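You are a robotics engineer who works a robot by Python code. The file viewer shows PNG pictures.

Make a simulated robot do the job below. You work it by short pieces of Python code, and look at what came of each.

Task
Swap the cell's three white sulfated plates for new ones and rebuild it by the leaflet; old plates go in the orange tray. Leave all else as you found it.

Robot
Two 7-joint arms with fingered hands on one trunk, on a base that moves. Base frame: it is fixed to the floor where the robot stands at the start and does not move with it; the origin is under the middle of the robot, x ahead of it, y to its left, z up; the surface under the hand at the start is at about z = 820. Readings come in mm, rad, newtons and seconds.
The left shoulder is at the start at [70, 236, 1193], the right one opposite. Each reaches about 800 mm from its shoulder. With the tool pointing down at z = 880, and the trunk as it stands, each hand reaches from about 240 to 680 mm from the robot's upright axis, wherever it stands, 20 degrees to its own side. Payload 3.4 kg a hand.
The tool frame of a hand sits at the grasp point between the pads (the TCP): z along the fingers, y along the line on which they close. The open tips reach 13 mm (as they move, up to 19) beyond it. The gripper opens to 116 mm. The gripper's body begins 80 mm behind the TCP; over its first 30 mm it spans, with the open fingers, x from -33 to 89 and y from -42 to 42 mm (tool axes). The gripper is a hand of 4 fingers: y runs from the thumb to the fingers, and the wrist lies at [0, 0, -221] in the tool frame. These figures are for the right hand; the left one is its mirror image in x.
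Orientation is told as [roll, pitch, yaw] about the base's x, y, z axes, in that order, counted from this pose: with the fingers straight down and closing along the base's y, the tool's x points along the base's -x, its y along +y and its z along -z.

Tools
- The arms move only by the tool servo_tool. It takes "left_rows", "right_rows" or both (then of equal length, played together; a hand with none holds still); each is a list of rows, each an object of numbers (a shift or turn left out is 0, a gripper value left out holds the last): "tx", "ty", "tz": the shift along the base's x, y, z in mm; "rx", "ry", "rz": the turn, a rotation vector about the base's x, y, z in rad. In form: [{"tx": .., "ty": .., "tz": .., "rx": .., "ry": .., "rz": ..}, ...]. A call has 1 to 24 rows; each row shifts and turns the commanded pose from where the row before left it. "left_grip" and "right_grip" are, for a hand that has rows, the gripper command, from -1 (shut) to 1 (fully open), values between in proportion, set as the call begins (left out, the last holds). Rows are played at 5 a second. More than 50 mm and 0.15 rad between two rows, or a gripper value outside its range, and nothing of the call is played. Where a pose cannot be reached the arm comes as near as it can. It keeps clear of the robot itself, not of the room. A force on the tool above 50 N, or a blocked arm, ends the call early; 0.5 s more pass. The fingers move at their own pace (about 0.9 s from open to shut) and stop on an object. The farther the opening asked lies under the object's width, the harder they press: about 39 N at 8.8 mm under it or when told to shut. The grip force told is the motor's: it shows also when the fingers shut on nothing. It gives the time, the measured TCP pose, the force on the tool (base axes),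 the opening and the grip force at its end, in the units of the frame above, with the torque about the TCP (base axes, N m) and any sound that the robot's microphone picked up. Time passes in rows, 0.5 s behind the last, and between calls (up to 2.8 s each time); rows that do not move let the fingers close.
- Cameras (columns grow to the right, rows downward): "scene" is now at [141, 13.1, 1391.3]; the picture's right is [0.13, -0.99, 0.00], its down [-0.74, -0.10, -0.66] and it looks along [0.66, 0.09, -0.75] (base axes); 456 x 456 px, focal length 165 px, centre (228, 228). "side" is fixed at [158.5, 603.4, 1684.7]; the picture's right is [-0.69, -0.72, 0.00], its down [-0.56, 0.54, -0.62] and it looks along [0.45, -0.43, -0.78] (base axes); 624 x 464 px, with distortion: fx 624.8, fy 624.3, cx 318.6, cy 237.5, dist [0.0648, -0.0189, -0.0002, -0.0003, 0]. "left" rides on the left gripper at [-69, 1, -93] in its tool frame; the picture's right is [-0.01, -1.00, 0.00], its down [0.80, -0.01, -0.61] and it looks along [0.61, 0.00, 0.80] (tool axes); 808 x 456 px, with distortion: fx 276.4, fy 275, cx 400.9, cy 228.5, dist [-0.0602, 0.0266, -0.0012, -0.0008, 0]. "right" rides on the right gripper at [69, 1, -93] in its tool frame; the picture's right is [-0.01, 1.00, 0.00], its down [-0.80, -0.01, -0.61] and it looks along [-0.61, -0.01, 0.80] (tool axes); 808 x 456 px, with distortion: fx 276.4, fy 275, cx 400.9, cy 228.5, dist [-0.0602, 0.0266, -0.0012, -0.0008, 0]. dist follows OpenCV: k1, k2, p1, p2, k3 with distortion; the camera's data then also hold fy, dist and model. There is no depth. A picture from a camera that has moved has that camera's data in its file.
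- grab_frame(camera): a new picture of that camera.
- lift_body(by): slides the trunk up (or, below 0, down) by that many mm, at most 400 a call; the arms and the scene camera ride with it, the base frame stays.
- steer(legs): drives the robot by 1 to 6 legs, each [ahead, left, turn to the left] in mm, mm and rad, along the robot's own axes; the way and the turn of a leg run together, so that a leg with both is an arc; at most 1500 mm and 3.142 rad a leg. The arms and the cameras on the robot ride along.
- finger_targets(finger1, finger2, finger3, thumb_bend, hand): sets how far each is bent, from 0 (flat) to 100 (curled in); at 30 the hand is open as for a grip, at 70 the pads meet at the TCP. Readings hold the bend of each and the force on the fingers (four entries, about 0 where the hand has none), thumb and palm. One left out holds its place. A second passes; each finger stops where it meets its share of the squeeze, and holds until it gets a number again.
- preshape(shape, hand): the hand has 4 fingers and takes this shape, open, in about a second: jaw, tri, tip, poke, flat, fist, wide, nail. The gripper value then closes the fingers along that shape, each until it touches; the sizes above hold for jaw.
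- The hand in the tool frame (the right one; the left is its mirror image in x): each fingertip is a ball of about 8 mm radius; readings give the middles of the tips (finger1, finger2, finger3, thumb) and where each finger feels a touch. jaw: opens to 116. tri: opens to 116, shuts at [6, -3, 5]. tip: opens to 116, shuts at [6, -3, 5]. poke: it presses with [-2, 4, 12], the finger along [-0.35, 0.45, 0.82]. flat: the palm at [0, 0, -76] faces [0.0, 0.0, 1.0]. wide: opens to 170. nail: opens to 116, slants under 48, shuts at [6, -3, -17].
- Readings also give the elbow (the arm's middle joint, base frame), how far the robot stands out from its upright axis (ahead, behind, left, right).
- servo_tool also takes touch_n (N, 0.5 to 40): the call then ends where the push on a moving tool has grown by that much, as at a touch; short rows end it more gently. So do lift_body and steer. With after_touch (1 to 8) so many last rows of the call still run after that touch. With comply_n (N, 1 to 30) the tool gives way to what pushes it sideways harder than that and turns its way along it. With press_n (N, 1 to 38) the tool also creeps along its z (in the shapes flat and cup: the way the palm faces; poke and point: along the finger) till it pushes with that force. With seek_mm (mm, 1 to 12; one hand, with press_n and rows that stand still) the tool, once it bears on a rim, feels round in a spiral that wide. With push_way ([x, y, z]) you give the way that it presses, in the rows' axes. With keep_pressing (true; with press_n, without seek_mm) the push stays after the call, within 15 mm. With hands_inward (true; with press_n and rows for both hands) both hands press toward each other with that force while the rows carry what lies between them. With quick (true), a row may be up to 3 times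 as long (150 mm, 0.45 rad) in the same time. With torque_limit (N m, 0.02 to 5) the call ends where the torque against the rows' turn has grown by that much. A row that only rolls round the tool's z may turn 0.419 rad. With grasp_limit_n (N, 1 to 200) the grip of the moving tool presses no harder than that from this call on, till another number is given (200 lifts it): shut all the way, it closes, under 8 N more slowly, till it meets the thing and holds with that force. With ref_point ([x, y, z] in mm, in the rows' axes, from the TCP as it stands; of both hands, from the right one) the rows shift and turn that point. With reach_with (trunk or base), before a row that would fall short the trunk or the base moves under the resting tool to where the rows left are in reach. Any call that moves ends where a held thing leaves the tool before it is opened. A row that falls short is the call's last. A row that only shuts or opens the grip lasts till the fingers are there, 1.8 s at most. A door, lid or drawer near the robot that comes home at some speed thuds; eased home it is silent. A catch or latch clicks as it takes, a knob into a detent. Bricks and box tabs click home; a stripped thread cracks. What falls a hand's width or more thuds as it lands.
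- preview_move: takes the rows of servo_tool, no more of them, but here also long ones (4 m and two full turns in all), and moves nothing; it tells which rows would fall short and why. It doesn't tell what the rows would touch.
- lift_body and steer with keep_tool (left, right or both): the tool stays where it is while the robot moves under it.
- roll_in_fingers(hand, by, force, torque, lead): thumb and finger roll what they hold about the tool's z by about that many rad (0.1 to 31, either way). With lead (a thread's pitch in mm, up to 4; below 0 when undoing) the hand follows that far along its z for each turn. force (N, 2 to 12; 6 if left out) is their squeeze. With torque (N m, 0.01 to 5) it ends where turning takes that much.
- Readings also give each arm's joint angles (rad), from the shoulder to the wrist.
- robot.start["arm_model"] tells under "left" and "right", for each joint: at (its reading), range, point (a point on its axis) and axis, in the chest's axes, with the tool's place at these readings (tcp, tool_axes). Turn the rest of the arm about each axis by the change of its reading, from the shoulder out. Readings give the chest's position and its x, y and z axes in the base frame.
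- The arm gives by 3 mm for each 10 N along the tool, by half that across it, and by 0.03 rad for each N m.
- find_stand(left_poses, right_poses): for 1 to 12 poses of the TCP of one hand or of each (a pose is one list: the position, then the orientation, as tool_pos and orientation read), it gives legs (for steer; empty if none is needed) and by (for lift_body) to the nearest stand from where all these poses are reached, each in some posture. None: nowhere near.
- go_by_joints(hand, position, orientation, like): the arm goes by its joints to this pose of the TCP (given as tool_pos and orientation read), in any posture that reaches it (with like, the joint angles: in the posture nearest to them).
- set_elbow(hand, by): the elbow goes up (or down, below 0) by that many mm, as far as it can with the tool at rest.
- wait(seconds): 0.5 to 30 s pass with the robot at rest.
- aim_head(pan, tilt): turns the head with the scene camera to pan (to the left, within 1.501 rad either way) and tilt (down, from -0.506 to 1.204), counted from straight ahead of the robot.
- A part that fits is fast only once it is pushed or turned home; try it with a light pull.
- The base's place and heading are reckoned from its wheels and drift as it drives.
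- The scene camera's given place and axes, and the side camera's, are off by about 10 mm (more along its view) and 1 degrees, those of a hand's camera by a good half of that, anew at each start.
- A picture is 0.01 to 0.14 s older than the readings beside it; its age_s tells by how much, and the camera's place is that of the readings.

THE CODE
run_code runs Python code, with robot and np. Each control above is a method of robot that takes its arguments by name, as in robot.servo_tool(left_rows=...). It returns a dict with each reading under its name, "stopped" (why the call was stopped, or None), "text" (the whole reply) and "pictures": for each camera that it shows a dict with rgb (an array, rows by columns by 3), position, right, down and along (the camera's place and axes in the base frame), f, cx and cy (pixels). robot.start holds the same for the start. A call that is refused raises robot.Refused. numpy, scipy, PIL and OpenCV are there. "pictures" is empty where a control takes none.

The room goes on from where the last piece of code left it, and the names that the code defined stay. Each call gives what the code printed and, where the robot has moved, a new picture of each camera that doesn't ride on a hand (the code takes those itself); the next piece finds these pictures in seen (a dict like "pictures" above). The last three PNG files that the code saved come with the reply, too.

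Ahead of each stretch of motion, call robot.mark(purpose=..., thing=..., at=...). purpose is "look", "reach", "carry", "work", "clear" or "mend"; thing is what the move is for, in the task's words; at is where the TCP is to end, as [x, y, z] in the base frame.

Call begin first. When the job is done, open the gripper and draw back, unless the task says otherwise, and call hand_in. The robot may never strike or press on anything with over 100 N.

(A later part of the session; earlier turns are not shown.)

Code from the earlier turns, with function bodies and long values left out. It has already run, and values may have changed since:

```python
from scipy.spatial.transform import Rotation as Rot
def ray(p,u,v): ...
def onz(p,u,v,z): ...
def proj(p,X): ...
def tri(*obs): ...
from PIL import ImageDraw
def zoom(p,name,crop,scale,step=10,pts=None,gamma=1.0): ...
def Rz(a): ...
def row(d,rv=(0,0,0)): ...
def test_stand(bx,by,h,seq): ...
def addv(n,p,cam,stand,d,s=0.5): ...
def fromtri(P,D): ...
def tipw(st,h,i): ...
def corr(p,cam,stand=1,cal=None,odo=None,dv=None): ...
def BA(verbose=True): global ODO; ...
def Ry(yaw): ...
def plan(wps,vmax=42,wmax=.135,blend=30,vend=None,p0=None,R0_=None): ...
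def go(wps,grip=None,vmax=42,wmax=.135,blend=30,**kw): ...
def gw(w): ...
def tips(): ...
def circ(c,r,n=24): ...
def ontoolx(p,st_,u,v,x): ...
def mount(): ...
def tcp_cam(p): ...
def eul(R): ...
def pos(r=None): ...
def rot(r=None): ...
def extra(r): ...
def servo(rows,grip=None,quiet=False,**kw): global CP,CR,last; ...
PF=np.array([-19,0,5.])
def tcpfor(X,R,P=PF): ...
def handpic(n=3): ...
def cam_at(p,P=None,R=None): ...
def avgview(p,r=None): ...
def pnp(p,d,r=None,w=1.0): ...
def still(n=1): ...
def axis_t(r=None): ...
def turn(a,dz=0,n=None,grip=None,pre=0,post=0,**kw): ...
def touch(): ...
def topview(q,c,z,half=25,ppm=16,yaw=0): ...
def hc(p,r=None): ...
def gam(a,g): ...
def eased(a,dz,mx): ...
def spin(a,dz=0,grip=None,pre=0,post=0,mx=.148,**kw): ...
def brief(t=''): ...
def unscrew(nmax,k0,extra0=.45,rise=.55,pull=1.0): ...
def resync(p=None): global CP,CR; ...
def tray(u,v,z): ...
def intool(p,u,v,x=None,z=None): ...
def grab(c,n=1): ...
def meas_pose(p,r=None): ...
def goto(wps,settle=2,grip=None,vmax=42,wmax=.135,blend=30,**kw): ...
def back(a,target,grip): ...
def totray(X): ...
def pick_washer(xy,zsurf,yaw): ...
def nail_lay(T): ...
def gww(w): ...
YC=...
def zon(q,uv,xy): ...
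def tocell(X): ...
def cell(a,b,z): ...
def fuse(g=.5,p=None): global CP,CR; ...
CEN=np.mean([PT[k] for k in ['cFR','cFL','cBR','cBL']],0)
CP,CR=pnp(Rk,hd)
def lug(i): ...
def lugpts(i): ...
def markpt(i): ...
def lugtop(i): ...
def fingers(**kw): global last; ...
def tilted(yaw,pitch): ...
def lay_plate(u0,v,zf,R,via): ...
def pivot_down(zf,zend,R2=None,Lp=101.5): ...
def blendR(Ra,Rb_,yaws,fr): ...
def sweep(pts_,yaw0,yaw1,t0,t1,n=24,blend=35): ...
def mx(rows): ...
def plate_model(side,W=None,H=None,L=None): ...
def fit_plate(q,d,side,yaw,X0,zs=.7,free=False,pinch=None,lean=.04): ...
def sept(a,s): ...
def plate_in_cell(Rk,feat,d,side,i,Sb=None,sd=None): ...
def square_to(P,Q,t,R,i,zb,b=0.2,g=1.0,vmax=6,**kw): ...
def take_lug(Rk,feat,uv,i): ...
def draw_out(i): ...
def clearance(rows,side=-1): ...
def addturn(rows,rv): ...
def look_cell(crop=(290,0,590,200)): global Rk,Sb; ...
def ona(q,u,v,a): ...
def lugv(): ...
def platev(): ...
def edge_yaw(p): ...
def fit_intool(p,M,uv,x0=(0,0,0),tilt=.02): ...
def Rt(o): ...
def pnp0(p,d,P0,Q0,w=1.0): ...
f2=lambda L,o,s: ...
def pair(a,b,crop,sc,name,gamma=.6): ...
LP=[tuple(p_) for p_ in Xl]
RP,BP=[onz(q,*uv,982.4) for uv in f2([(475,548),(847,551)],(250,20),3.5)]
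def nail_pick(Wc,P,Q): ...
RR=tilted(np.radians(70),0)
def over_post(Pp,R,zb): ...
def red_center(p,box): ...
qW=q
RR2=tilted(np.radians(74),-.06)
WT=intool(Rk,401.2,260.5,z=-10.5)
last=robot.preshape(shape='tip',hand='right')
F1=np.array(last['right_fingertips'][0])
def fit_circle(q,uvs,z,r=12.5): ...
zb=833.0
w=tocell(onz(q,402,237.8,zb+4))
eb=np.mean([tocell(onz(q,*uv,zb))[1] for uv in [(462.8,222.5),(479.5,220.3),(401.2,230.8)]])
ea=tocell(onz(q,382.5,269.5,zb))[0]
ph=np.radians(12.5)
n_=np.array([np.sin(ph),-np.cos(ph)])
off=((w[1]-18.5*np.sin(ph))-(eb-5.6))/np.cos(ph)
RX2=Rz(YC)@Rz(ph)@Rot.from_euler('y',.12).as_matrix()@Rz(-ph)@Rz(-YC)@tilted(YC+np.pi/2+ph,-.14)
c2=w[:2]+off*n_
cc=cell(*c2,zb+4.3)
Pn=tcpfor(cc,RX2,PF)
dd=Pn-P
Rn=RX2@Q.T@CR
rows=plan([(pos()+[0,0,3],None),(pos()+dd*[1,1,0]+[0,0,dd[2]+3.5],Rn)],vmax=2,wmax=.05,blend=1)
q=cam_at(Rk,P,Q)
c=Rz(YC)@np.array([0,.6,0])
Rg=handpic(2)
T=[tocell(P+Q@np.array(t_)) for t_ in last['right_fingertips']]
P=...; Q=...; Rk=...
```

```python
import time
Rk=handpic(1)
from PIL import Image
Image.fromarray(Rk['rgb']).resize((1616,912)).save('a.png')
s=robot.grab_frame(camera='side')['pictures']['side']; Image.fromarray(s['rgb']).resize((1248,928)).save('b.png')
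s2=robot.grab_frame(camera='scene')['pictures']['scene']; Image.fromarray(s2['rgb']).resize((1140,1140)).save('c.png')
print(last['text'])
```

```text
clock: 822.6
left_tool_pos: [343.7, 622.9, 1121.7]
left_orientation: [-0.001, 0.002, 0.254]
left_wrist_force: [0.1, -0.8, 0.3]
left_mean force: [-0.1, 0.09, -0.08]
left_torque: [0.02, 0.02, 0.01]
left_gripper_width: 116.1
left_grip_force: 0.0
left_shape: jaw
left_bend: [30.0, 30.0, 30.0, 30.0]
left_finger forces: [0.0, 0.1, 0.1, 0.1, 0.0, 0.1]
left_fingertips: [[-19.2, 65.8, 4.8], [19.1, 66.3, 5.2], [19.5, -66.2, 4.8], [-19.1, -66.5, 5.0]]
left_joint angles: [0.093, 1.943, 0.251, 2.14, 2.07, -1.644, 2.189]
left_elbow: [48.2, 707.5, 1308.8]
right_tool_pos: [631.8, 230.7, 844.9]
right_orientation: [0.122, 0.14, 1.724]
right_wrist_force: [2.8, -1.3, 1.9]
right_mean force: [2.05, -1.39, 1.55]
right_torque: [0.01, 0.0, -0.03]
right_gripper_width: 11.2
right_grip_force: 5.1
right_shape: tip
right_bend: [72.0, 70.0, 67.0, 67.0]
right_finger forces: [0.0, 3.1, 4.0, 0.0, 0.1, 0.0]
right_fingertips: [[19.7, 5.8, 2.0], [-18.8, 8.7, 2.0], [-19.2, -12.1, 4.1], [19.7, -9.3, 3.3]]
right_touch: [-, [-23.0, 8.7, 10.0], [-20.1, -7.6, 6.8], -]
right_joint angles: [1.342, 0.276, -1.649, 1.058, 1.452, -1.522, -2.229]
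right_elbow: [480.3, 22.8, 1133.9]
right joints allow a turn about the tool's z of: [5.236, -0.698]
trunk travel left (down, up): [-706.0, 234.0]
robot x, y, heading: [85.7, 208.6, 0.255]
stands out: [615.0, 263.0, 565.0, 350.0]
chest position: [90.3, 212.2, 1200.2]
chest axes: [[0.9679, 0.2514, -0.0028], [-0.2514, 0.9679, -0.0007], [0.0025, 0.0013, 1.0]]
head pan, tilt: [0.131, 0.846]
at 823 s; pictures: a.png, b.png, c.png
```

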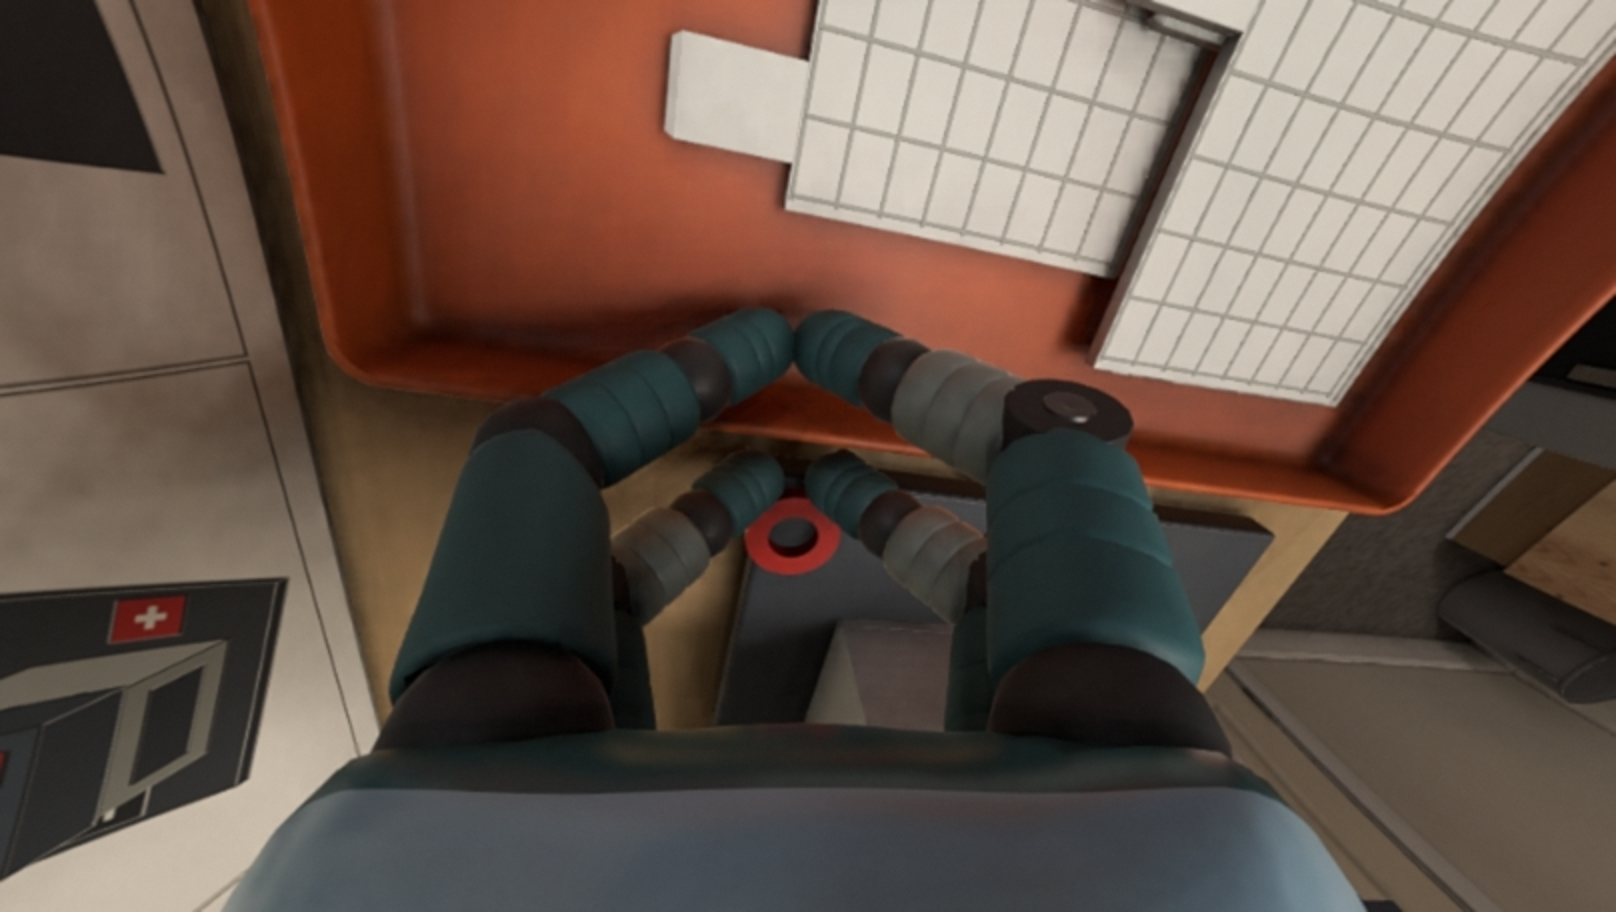

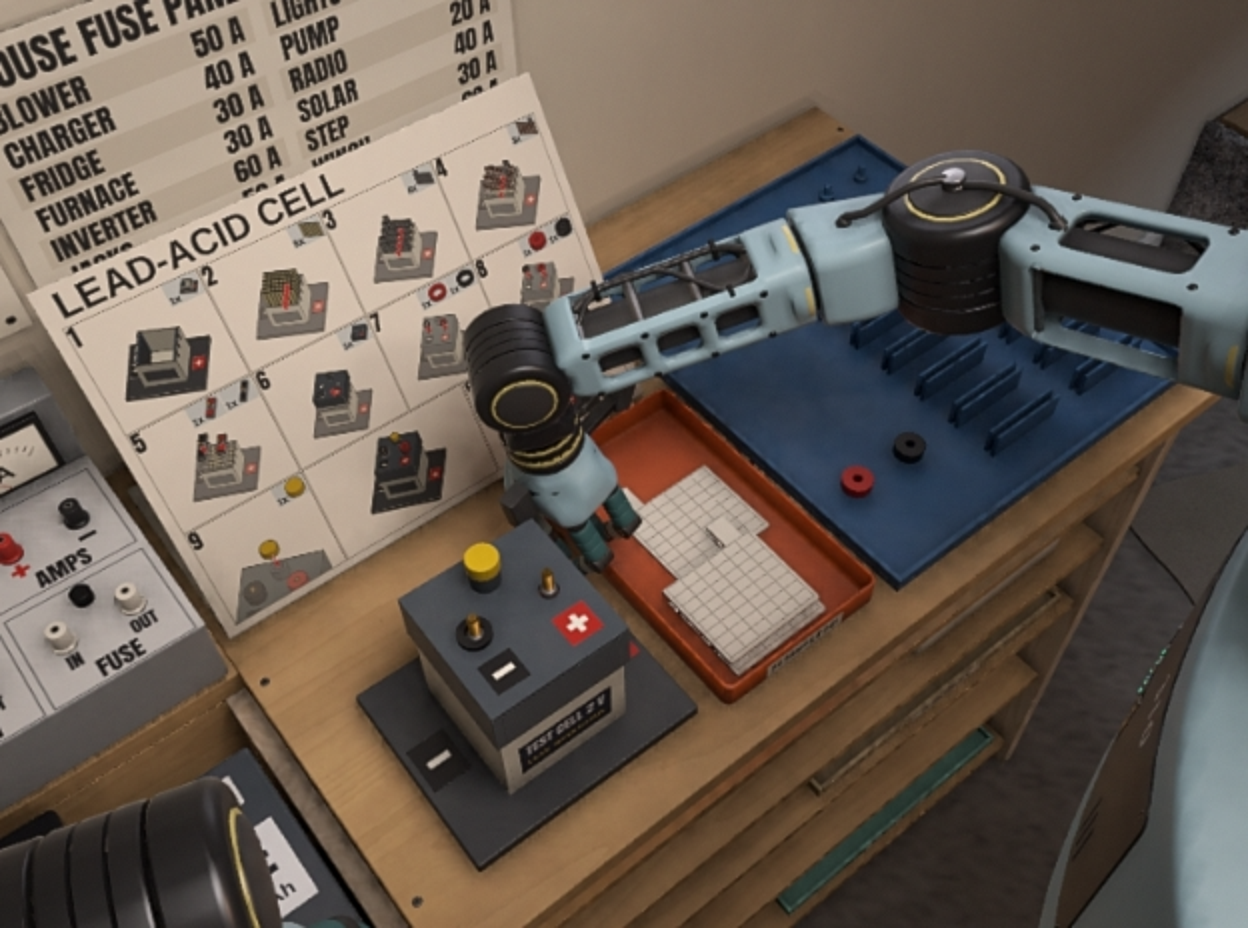

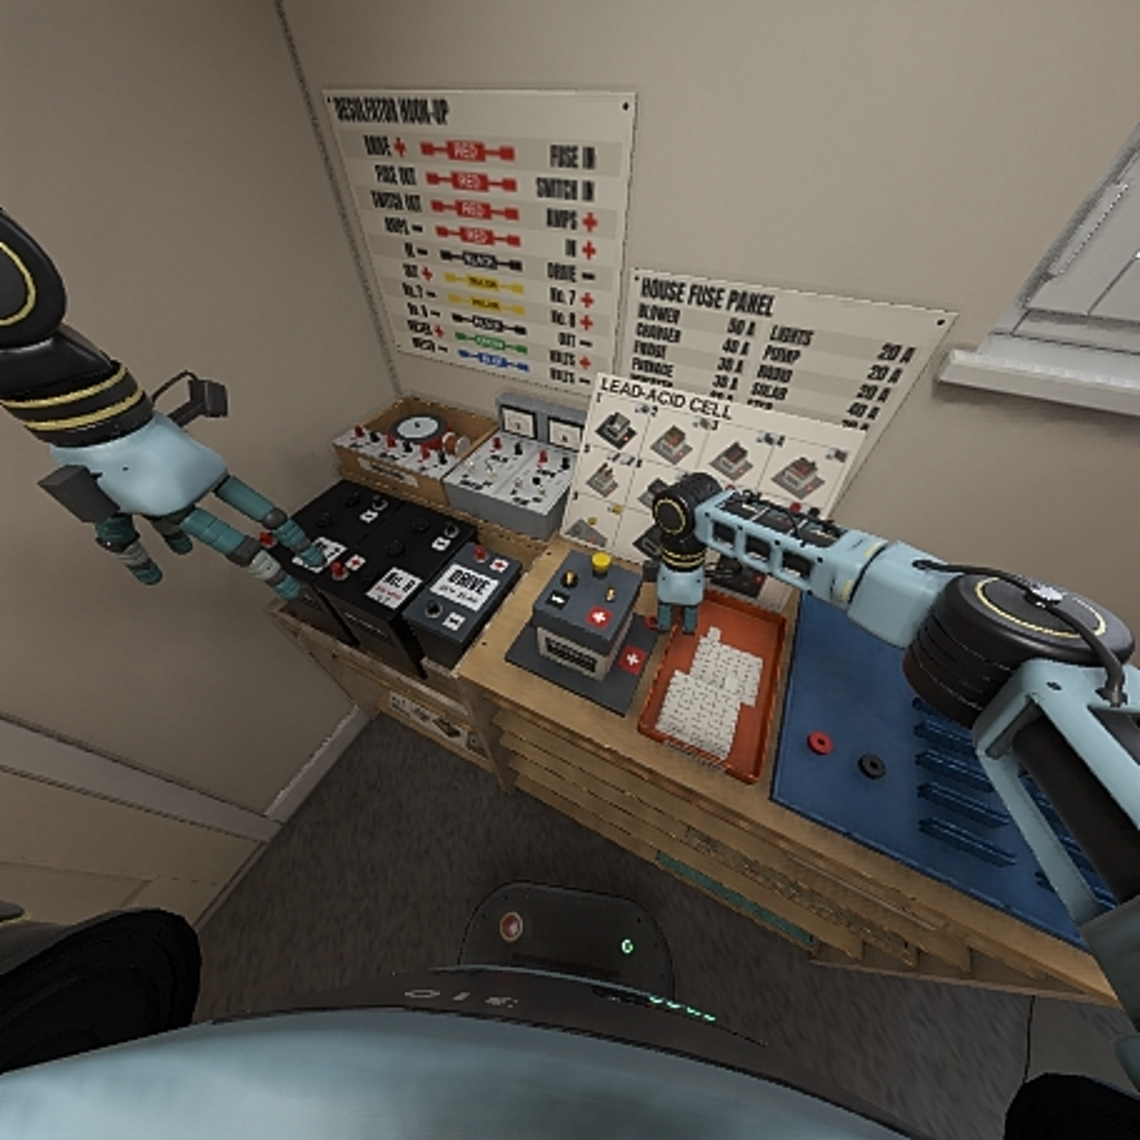

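```python
pics=[(k,v) for k,v in list(globals().items()) if isinstance(v,dict) and 'rgb' in v and v['rgb'].shape[1]==808]
print([(k,np.round(v['position']).tolist()) for k,v in pics])
print(Rk.keys())
P,Q=meas_pose(Rk); q=cam_at(Rk,P,Q)
zoom(Rk,'a.png',(330,205,470,305),10,step=10,gamma=.55)
zoom(Rk,'b.png',(330,135,470,215),10,step=10,gamma=.55)
print(tocell(onz(q,396,268,837.3)))
```

```text
[('L0', [421.0, 335.0, 1214.0]), ('R1', [483.0, 292.0, 1238.0]), ('q', [650.0, 179.0, 959.0]), ('p', [538.0, 316.0, 1139.0]), ('R3', [474.0, 355.0, 1098.0]), ('R4', [475.0, 357.0, 1077.0]), ('R5', [473.0, 344.0, 1075.0]), ('R6', [563.0, 236.0, 1078.0]), ('Ra', [475.0, 356.0, 1076.0]), ('qa', [474.0, 357.0, 1085.0]), ('Rb', [516.0, 139.0, 936.0]), ('qb', [563.0, 238.0, 1089.0]), ('Rt1', [442.0, 20.0, 943.0]), ('Rt1v', [442.0, 20.0, 943.0]), ('Rk', [651.0, 177.0, 944.0]), ('qt', [442.0, 20.0, 953.0]), ('Rtray', [507.0, -20.0, 914.0]), ('Rtrayq', [506.0, -20.0, 924.0]), ('Rlid', [489.0, 361.0, 1077.0]), ('Rlid2', [489.0, 360.0, 1046.0]), ('Rlid3', [488.0, 340.0, 1113.0]), ('Rlid4', [653.0, -32.0, 959.0]), ('Rcell1', [489.0, 332.0, 1099.0]), ('qc', [488.0, 333.0, 1108.0]), ('Rrs', [488.0, 331.0, 1048.0]), ('Rrs2', [405.0, -6.0, 932.0]), ('Rcell2', [494.0, 389.0, 1092.0]), ('qc2', [493.0, 388.0, 1102.0]), ('Rbs', [490.0, 394.0, 1047.0]), ('Rbs2', [534.0, 23.0, 932.0]), ('Rp0', [527.0, 388.0, 1040.0]), ('Rhang', [528.0, 389.0, 1166.0]), ('Rg1', [626.0, -295.0, 1028.0]), ('Rgh', [628.0, -300.0, 1048.0]), ('q582', [449.0, 327.0, 1127.0]), ('q2', [457.0, 327.0, 1064.0]), ('Rk2', [485.0, 332.0, 1046.0]), ('Rg', [649.0, 178.0, 946.0]), ('Rup', [485.0, 331.0, 1094.0]), ('qW', [526.0, 243.0, 1086.0]), ('pic', [488.0, 340.0, 1113.0]), ('q_', [488.0, 341.0, 1122.0])]
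dict_keys(['position', 'right', 'down', 'along', 'f', 'cx', 'cy', 'fy', 'dist', 'model', 'age_s', 'rgb', 'rd'])
[ 78.10745747 -83.343123   837.3       ]
at 823 s; pictures: a.png, b.png
```

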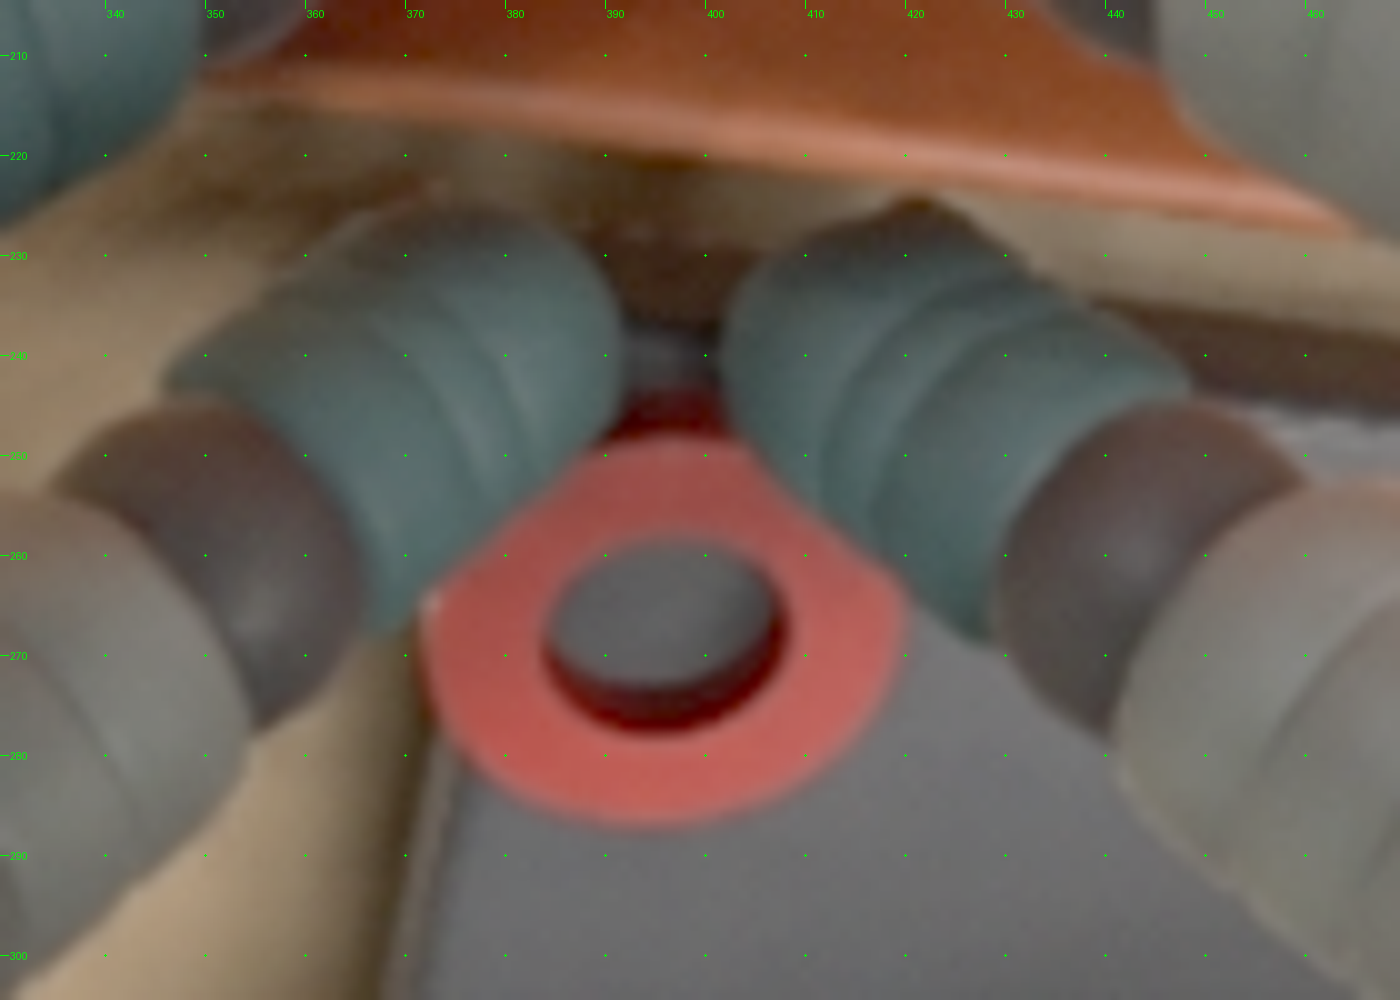

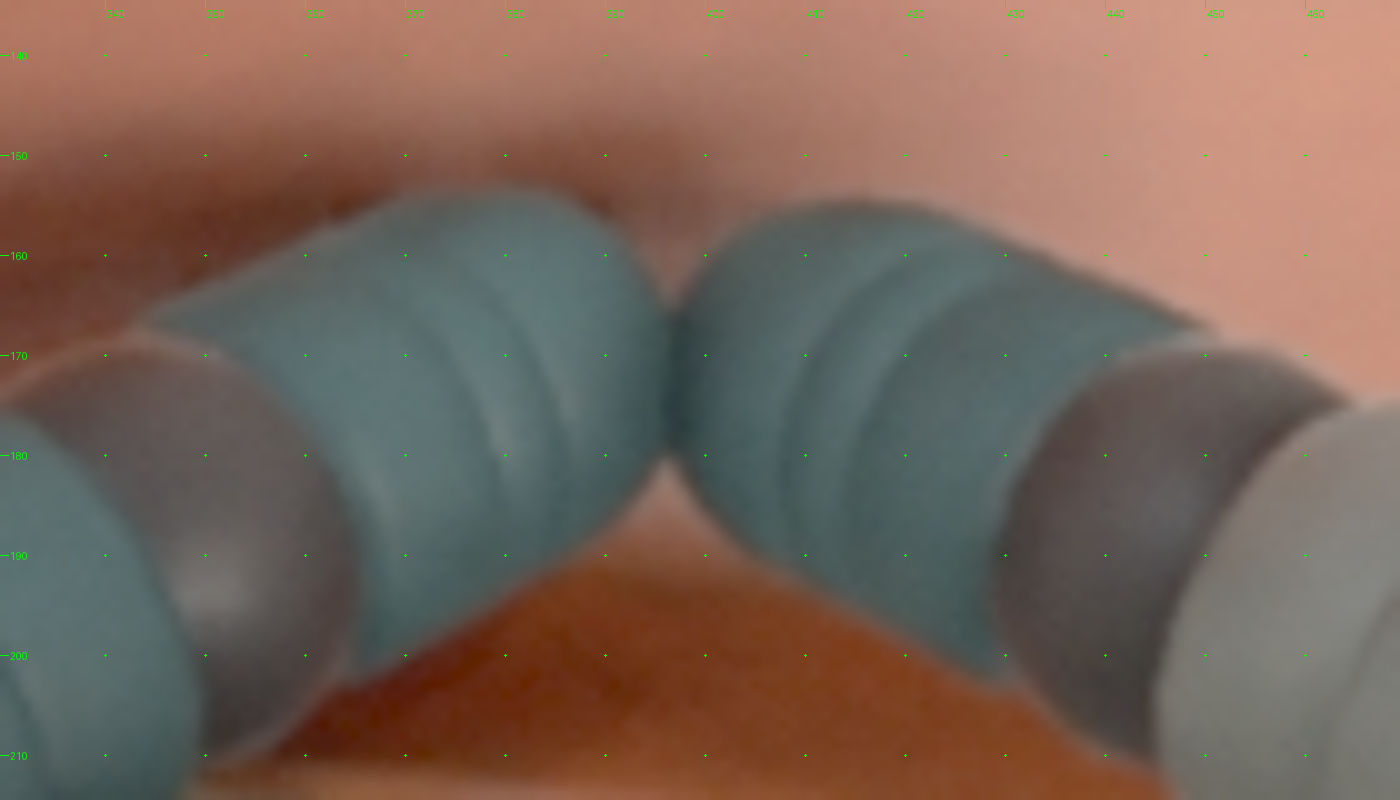

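```python
ims=[]
for k in ['R4','R5','R6','Ra','Rb','Rt1','p','Rg']:
    v=globals()[k]; rd=v.get('rd',{})
    print(k,{kk:rd.get(kk) for kk in ['clock','right_shape','right_gripper_width','right_fingertips','right_finger forces','right_touch','right_tool_pos']})
    a=(255*(v['rgb']/255.)**.6).astype(np.uint8)
    im=Image.fromarray(a).crop((330,215,470,315)).resize((560,400),Image.BICUBIC); ImageDraw.Draw(im).text((5,5),k,fill=(0,255,0)); ims.append(im)
M=Image.new('RGB',(560*3,400*3))
for i,im in enumerate(ims): M.paste(im,(560*(i%3),400*(i//3)))
M.save('a.png')
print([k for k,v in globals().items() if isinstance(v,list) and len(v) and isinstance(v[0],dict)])
```

```text
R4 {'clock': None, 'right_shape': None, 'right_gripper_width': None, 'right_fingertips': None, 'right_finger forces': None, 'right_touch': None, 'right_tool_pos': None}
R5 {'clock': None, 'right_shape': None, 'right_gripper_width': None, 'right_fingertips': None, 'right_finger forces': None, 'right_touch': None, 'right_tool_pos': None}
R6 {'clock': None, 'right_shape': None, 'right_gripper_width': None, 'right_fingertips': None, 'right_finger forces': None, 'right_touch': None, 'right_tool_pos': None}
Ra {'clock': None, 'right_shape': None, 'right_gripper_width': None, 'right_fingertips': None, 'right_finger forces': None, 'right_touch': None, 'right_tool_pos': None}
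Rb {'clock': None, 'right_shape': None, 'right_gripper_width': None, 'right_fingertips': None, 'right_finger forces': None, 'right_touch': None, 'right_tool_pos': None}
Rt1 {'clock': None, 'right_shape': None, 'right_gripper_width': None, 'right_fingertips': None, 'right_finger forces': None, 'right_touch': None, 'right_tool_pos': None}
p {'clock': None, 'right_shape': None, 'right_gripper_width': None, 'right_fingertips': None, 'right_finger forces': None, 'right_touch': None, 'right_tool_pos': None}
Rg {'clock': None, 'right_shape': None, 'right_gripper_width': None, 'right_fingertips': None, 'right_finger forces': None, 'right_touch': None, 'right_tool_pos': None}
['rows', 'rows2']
at 823 s; pictures: a.png
```

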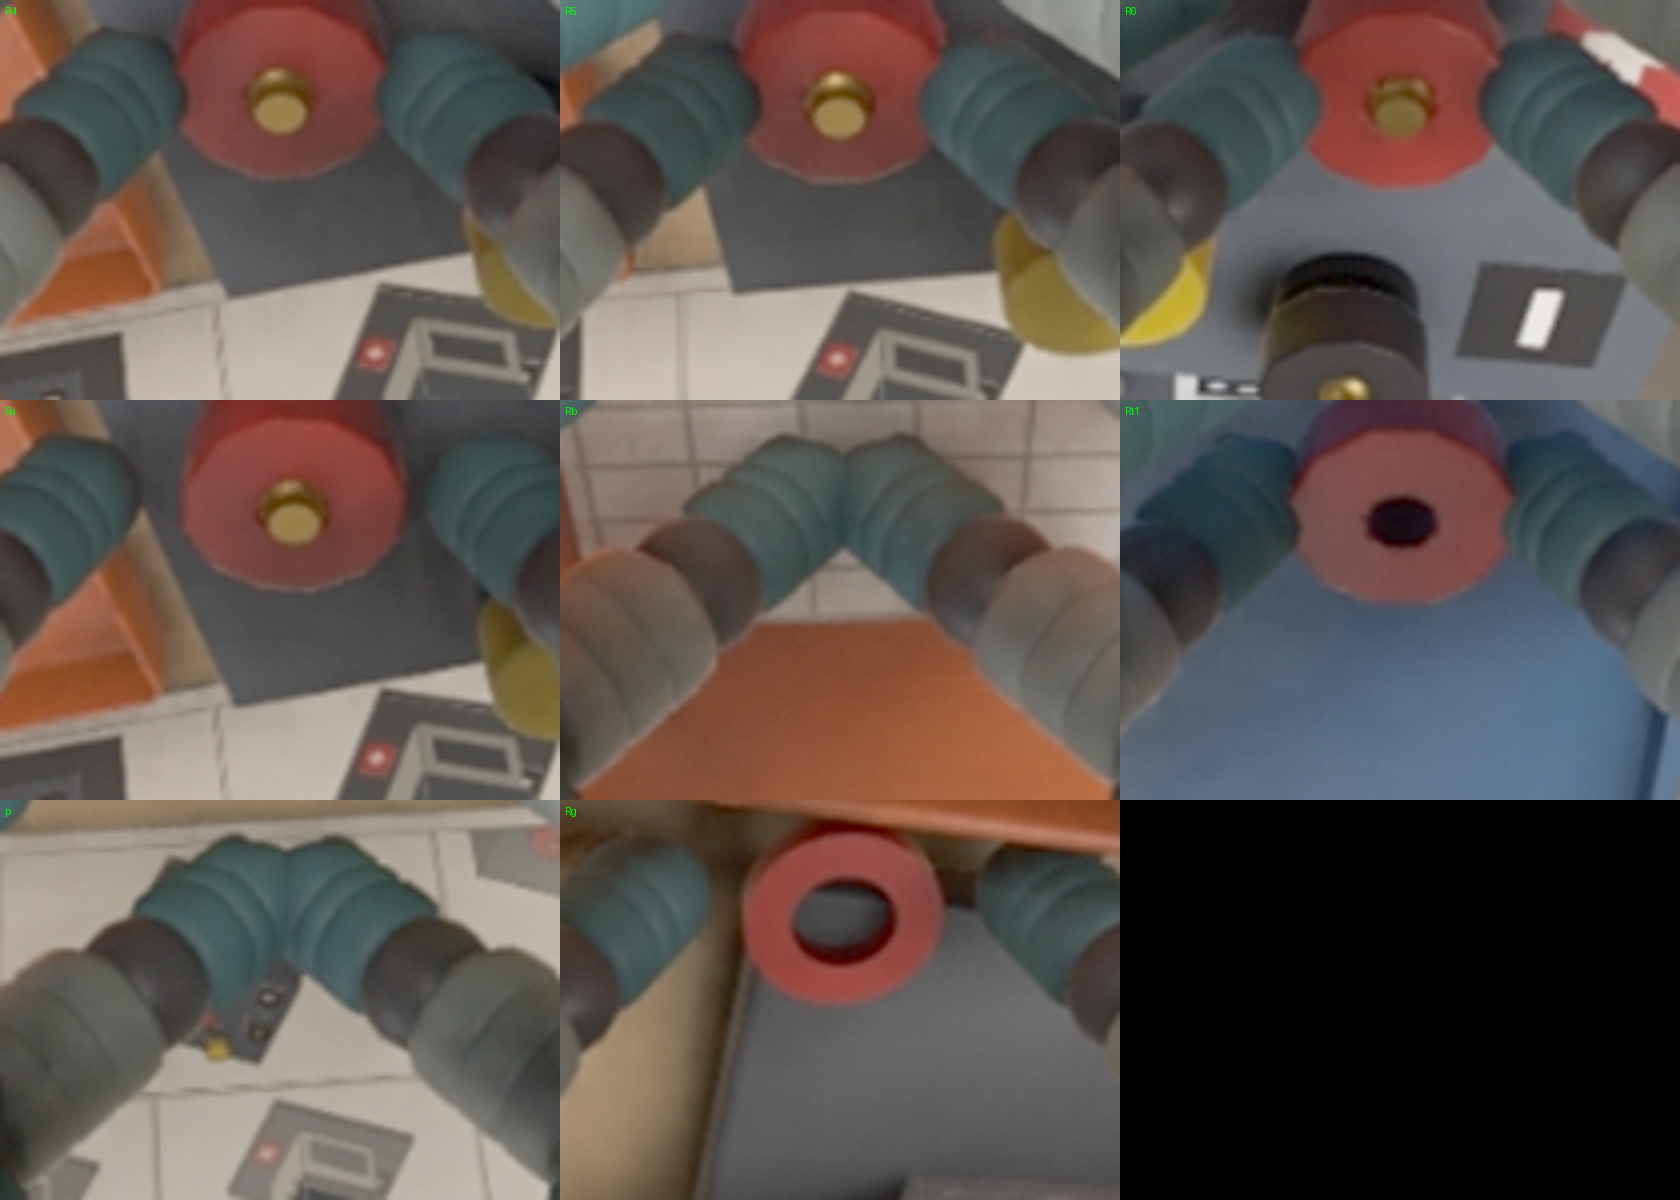

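```python
print(np.round(LP,1)); print(RP,BP,WT,eul(RR),eul(RR2),CEN)
uv=proj(qW,np.vstack([LP,RP,BP,[591.7,352.8,988]]))
zoom(qW,'a.png',(200,120,600,400),4,step=20,pts=uv,gamma=.7)
print(np.round(qW['position'],1),np.round(qW['right'],3))
P,Q=meas_pose(Rk); q=cam_at(Rk,P,Q)
X=[cell(a,-99,833.5) for a in (86,40,0,-40,-83)]+[cell(86,b,833.5) for b in (-80,-60,-40)]+[cell(a,-117,846) for a in (160,120,80,40,0,-40,-80)]+[cell(54,-52,833.5),cell(20,-52,833.5)]
zoom(Rk,'b.png',(150,150,720,380),3,step=20,pts=proj(q,np.array(X)),gamma=.6)
```

```text
[[508.1 317.4 959.9]
 [510.5 342.9 960.1]
 [534.  314.5 959.9]
 [536.2 340.7 960.1]
 [513.3 376.7 960.3]
 [515.3 402.2 960.5]
 [538.8 374.6 960.3]
 [540.8 400.2 960.5]
 [496.3 305.3 959.8]
 [505.2 415.6 960.6]
 [611.  295.4 959.8]
 [620.2 406.6 960.6]]
[555.97757338 326.02766683 982.4       ] [561.14118661 385.19113295 982.4       ] [-19.41176551   0.41084566 -10.5       ] [0.         0.         1.22173048] [0.         0.06       1.29154365] [557.76965241 355.7534585  922.20126467]
[ 525.9  242.7 1085.6] [-0.936  0.352  0.007]
at 823 s; pictures: a.png, b.png
```

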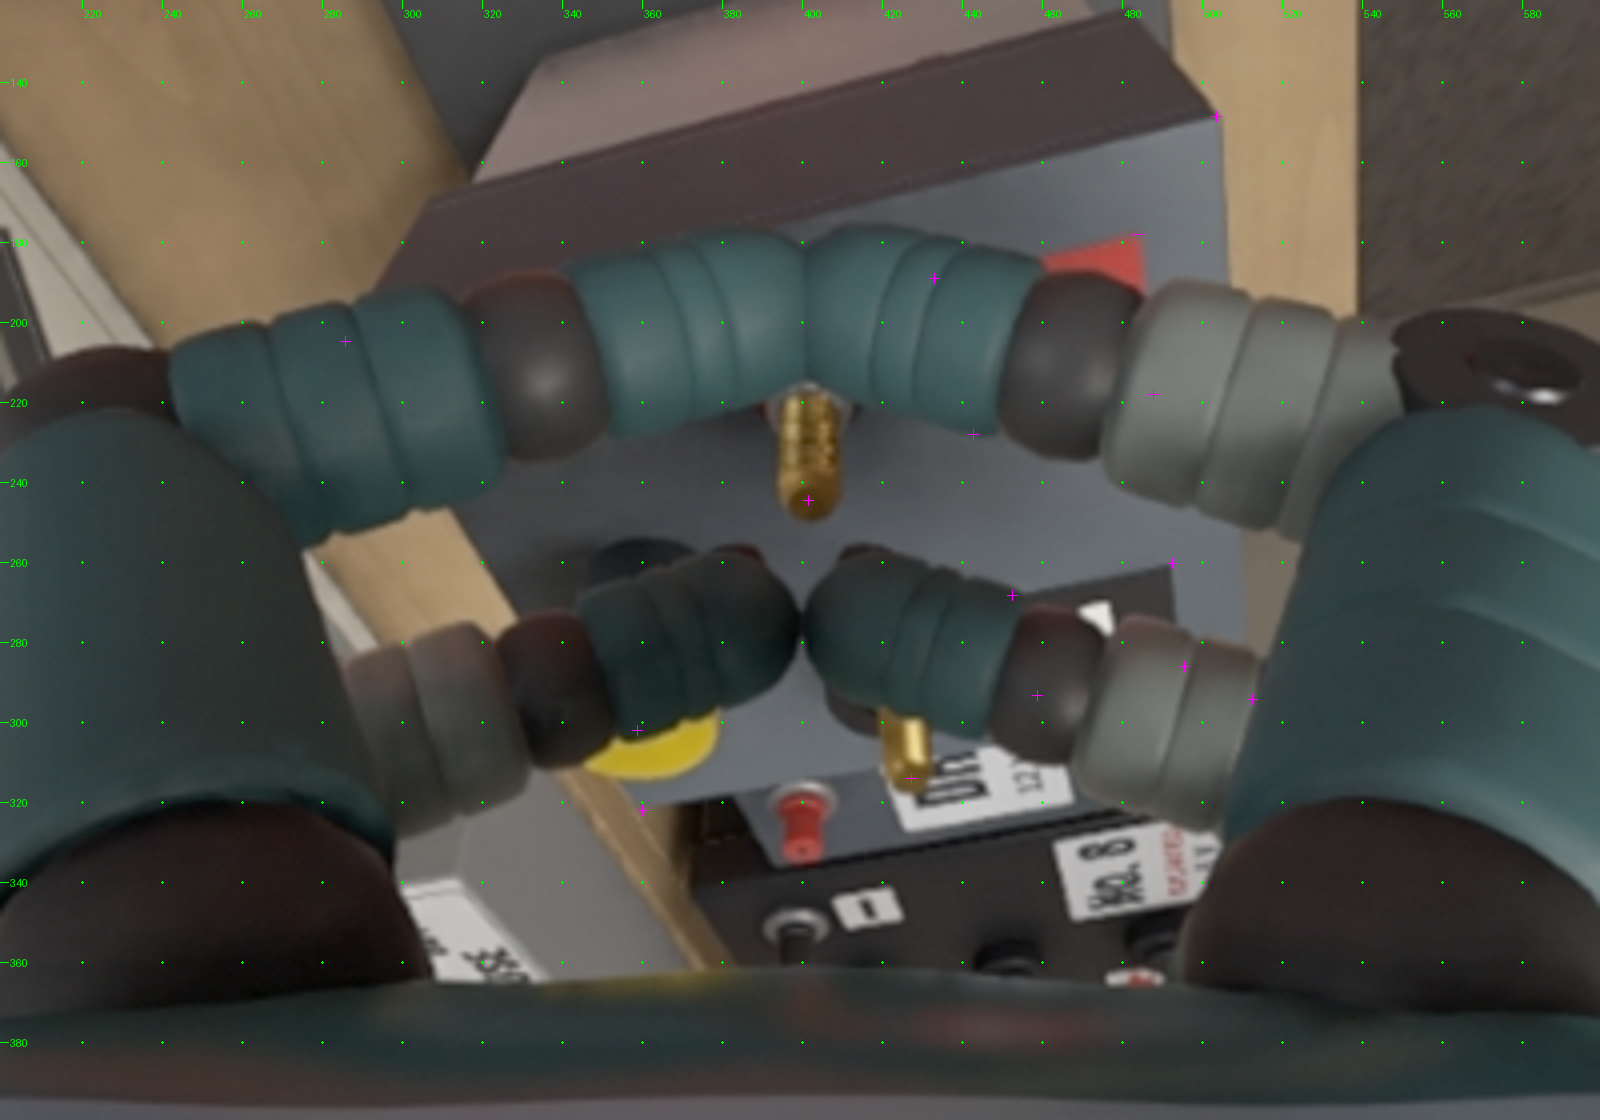

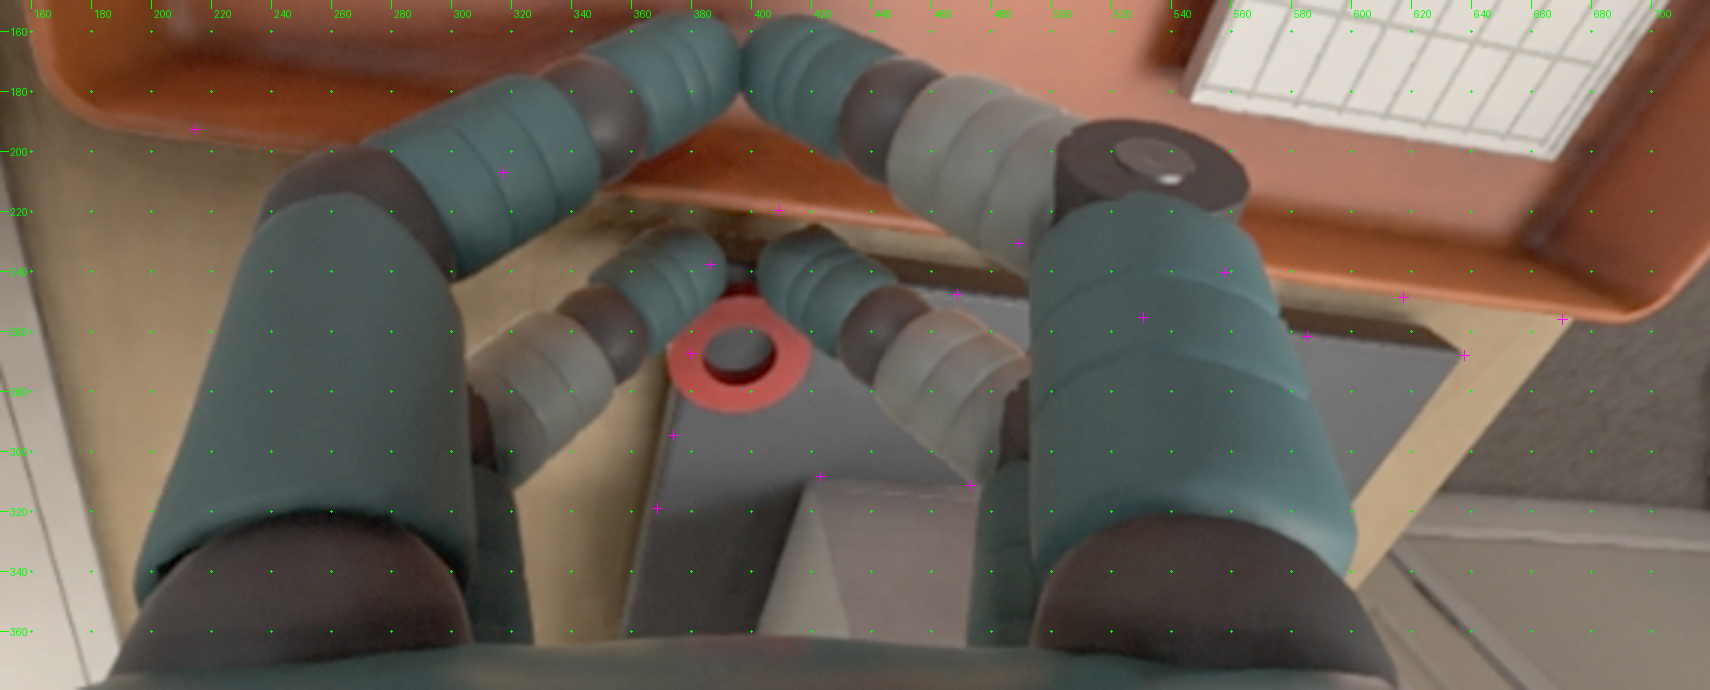

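```python
print(F1)
def rolled(R,a): return R@Rot.from_euler('x',a).as_matrix()
RD2=tilted(YC-np.radians(15),0.05)
for a in (.12,-.12):
    Rx=rolled(RD2,a); print(a,[(n,(Rx@(np.array(t)-F1)).round(1)) for n,t in [('f2',[-19,66,5]),('f3',[-19,-66,5]),('th',[19,-66,5])]])
RD2=[rolled(RD2,a) for a in (.12,-.12) if (rolled(RD2,a)@np.array([0,-132,0]))[2]>0][0]
P,Q=meas_pose(Rk); q=cam_at(Rk,P,Q); Wm=onz(q,396,268,837.5); print(Wm,tocell(Wm))
T=tcpfor(np.r_[Wm[:2],857],RD2,np.array(F1,float)); print(T,tocell(T))
fuse(.5,Rk)
Rm=Rot.from_rotvec(.2*Rot.from_matrix(RD2@CR.T).as_rotvec()).as_matrix()@CR
mid=np.r_[T[:2]*.8+pos()[:2]*.2,884]
rows1=plan([(pos()+[0,0,30],None)],vmax=18)
wps=[(pos()+[0,0,30],None),(mid,Rm),(T+[0,0,3],RD2),(T,None)]
rows=plan(wps,vmax=[16,25,25,10],wmax=.14,blend=10); print(len(rows))
print(robot.preview_move(right_rows=rows[:24])['text'])
```

```text
[18.7 66.4  5. ]
0.12 [('f2', array([ 35.3, -13.1,   1.9])), ('f3', array([  -9.9, -136.2,   17.7])), ('th', array([ -45.6, -123.3,   15.8]))]
-0.12 [('f2', array([ 35.3, -13.1,   1.8])), ('f3', array([  -8.4, -136.7,  -13.9])), ('th', array([ -44.1, -123.8,  -15.8]))]
[628.65187873 266.00367167 837.5       ] [ 78.15949641 -83.48896552 837.5       ]
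[623.47666168 198.4347489  870.8314064 ] [  78.66927076 -151.25387036  870.8314064 ]
19
every row is in reach
right fingertips at the last pose, as now bent (base frame): [[606.0, 211.0, 866.0], [643.0, 201.0, 867.0], [636.0, 181.0, 868.0], [601.0, 197.0, 867.0]]
at 823 s; pictures: scene, side
```

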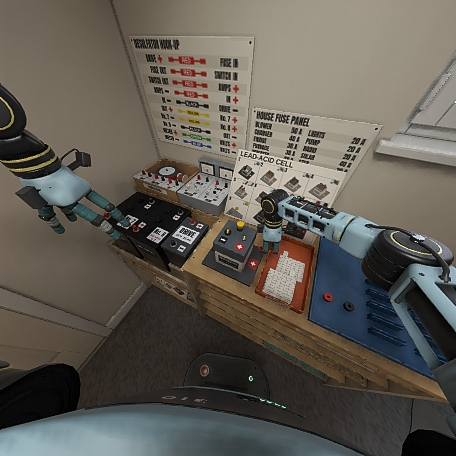

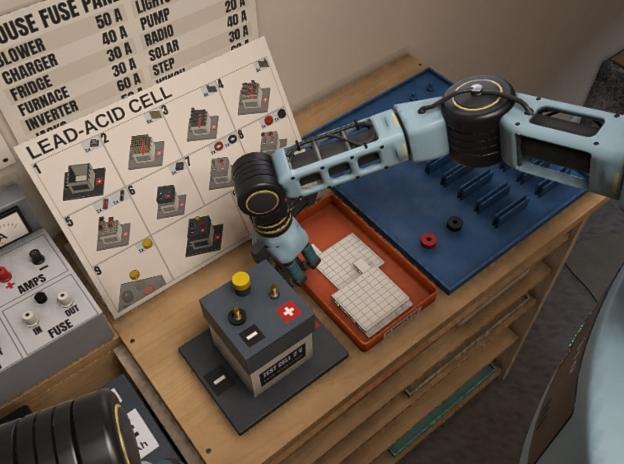

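```python
robot.mark(purpose='mend',thing='red washer',at=T.round().tolist())
go([(pos()+[0,0,28],None)],vmax=14,quiet=True); brief('up')
goto([(mid,Rm),(T+[0,0,3],RD2),(T,None)],settle=1,grip=1,vmax=[25,25,10],wmax=.14,blend=10,quiet=True); brief('hover'); tips()
Rk=handpic(2); P,Q=meas_pose(Rk); q=cam_at(Rk,P,Q)
f1=P+Q@np.array(F1); print('f1',tocell(f1).round(1))
X=[cell(a,-99,833.5) for a in (86,40,0)]+[cell(86,b,833.5) for b in (-60,-40)]+[cell(54,-52,833.5),cell(20,-52,833.5),Wm,f1]
uv=proj(q,np.array(X)); print(uv.round(1))
zoom(Rk,'a.png',(440,100,700,300),5,step=10,pts=uv,gamma=.6)
```

```text
up None t 823.9 p [632.0, 231.5, 870.9] yaw 1.726 F [-0.1, -0.9, 0.1] T 0.025 ff [0.0, 0.0, 0.1, 0.0] w 7.1 cz 872.9
hover None t 828.0 p [621.6, 199.8, 867.9] yaw -0.346 F [-0.3, -0.4, 0.0] T 0.019 ff [0.0, 0.0, 0.0, 0.0] w 115.7 cz 870.8
tips [[19.1, 64.6, 5.6], [-19.2, 65.7, 4.4], [-19.3, -66.1, 5.2], [18.9, -66.1, 5.8]] bend [30.0, 30.0, 30.0, 30.0] ff [0.0, 0.0, 0.0, 0.0, 0.1, 0.0]
f1 [ 76.2 -82.9 854.2]
[[507.6 173.1]
 [502.6  78.7]
 [496.  -47.3]
 [590.  158.9]
 [636.6 150.9]
 [622.   85.6]
 [646.7 -24.5]
 [541.9 157.1]
 [554.3 169.7]]
at 828 s; pictures: scene, side, a.png
```

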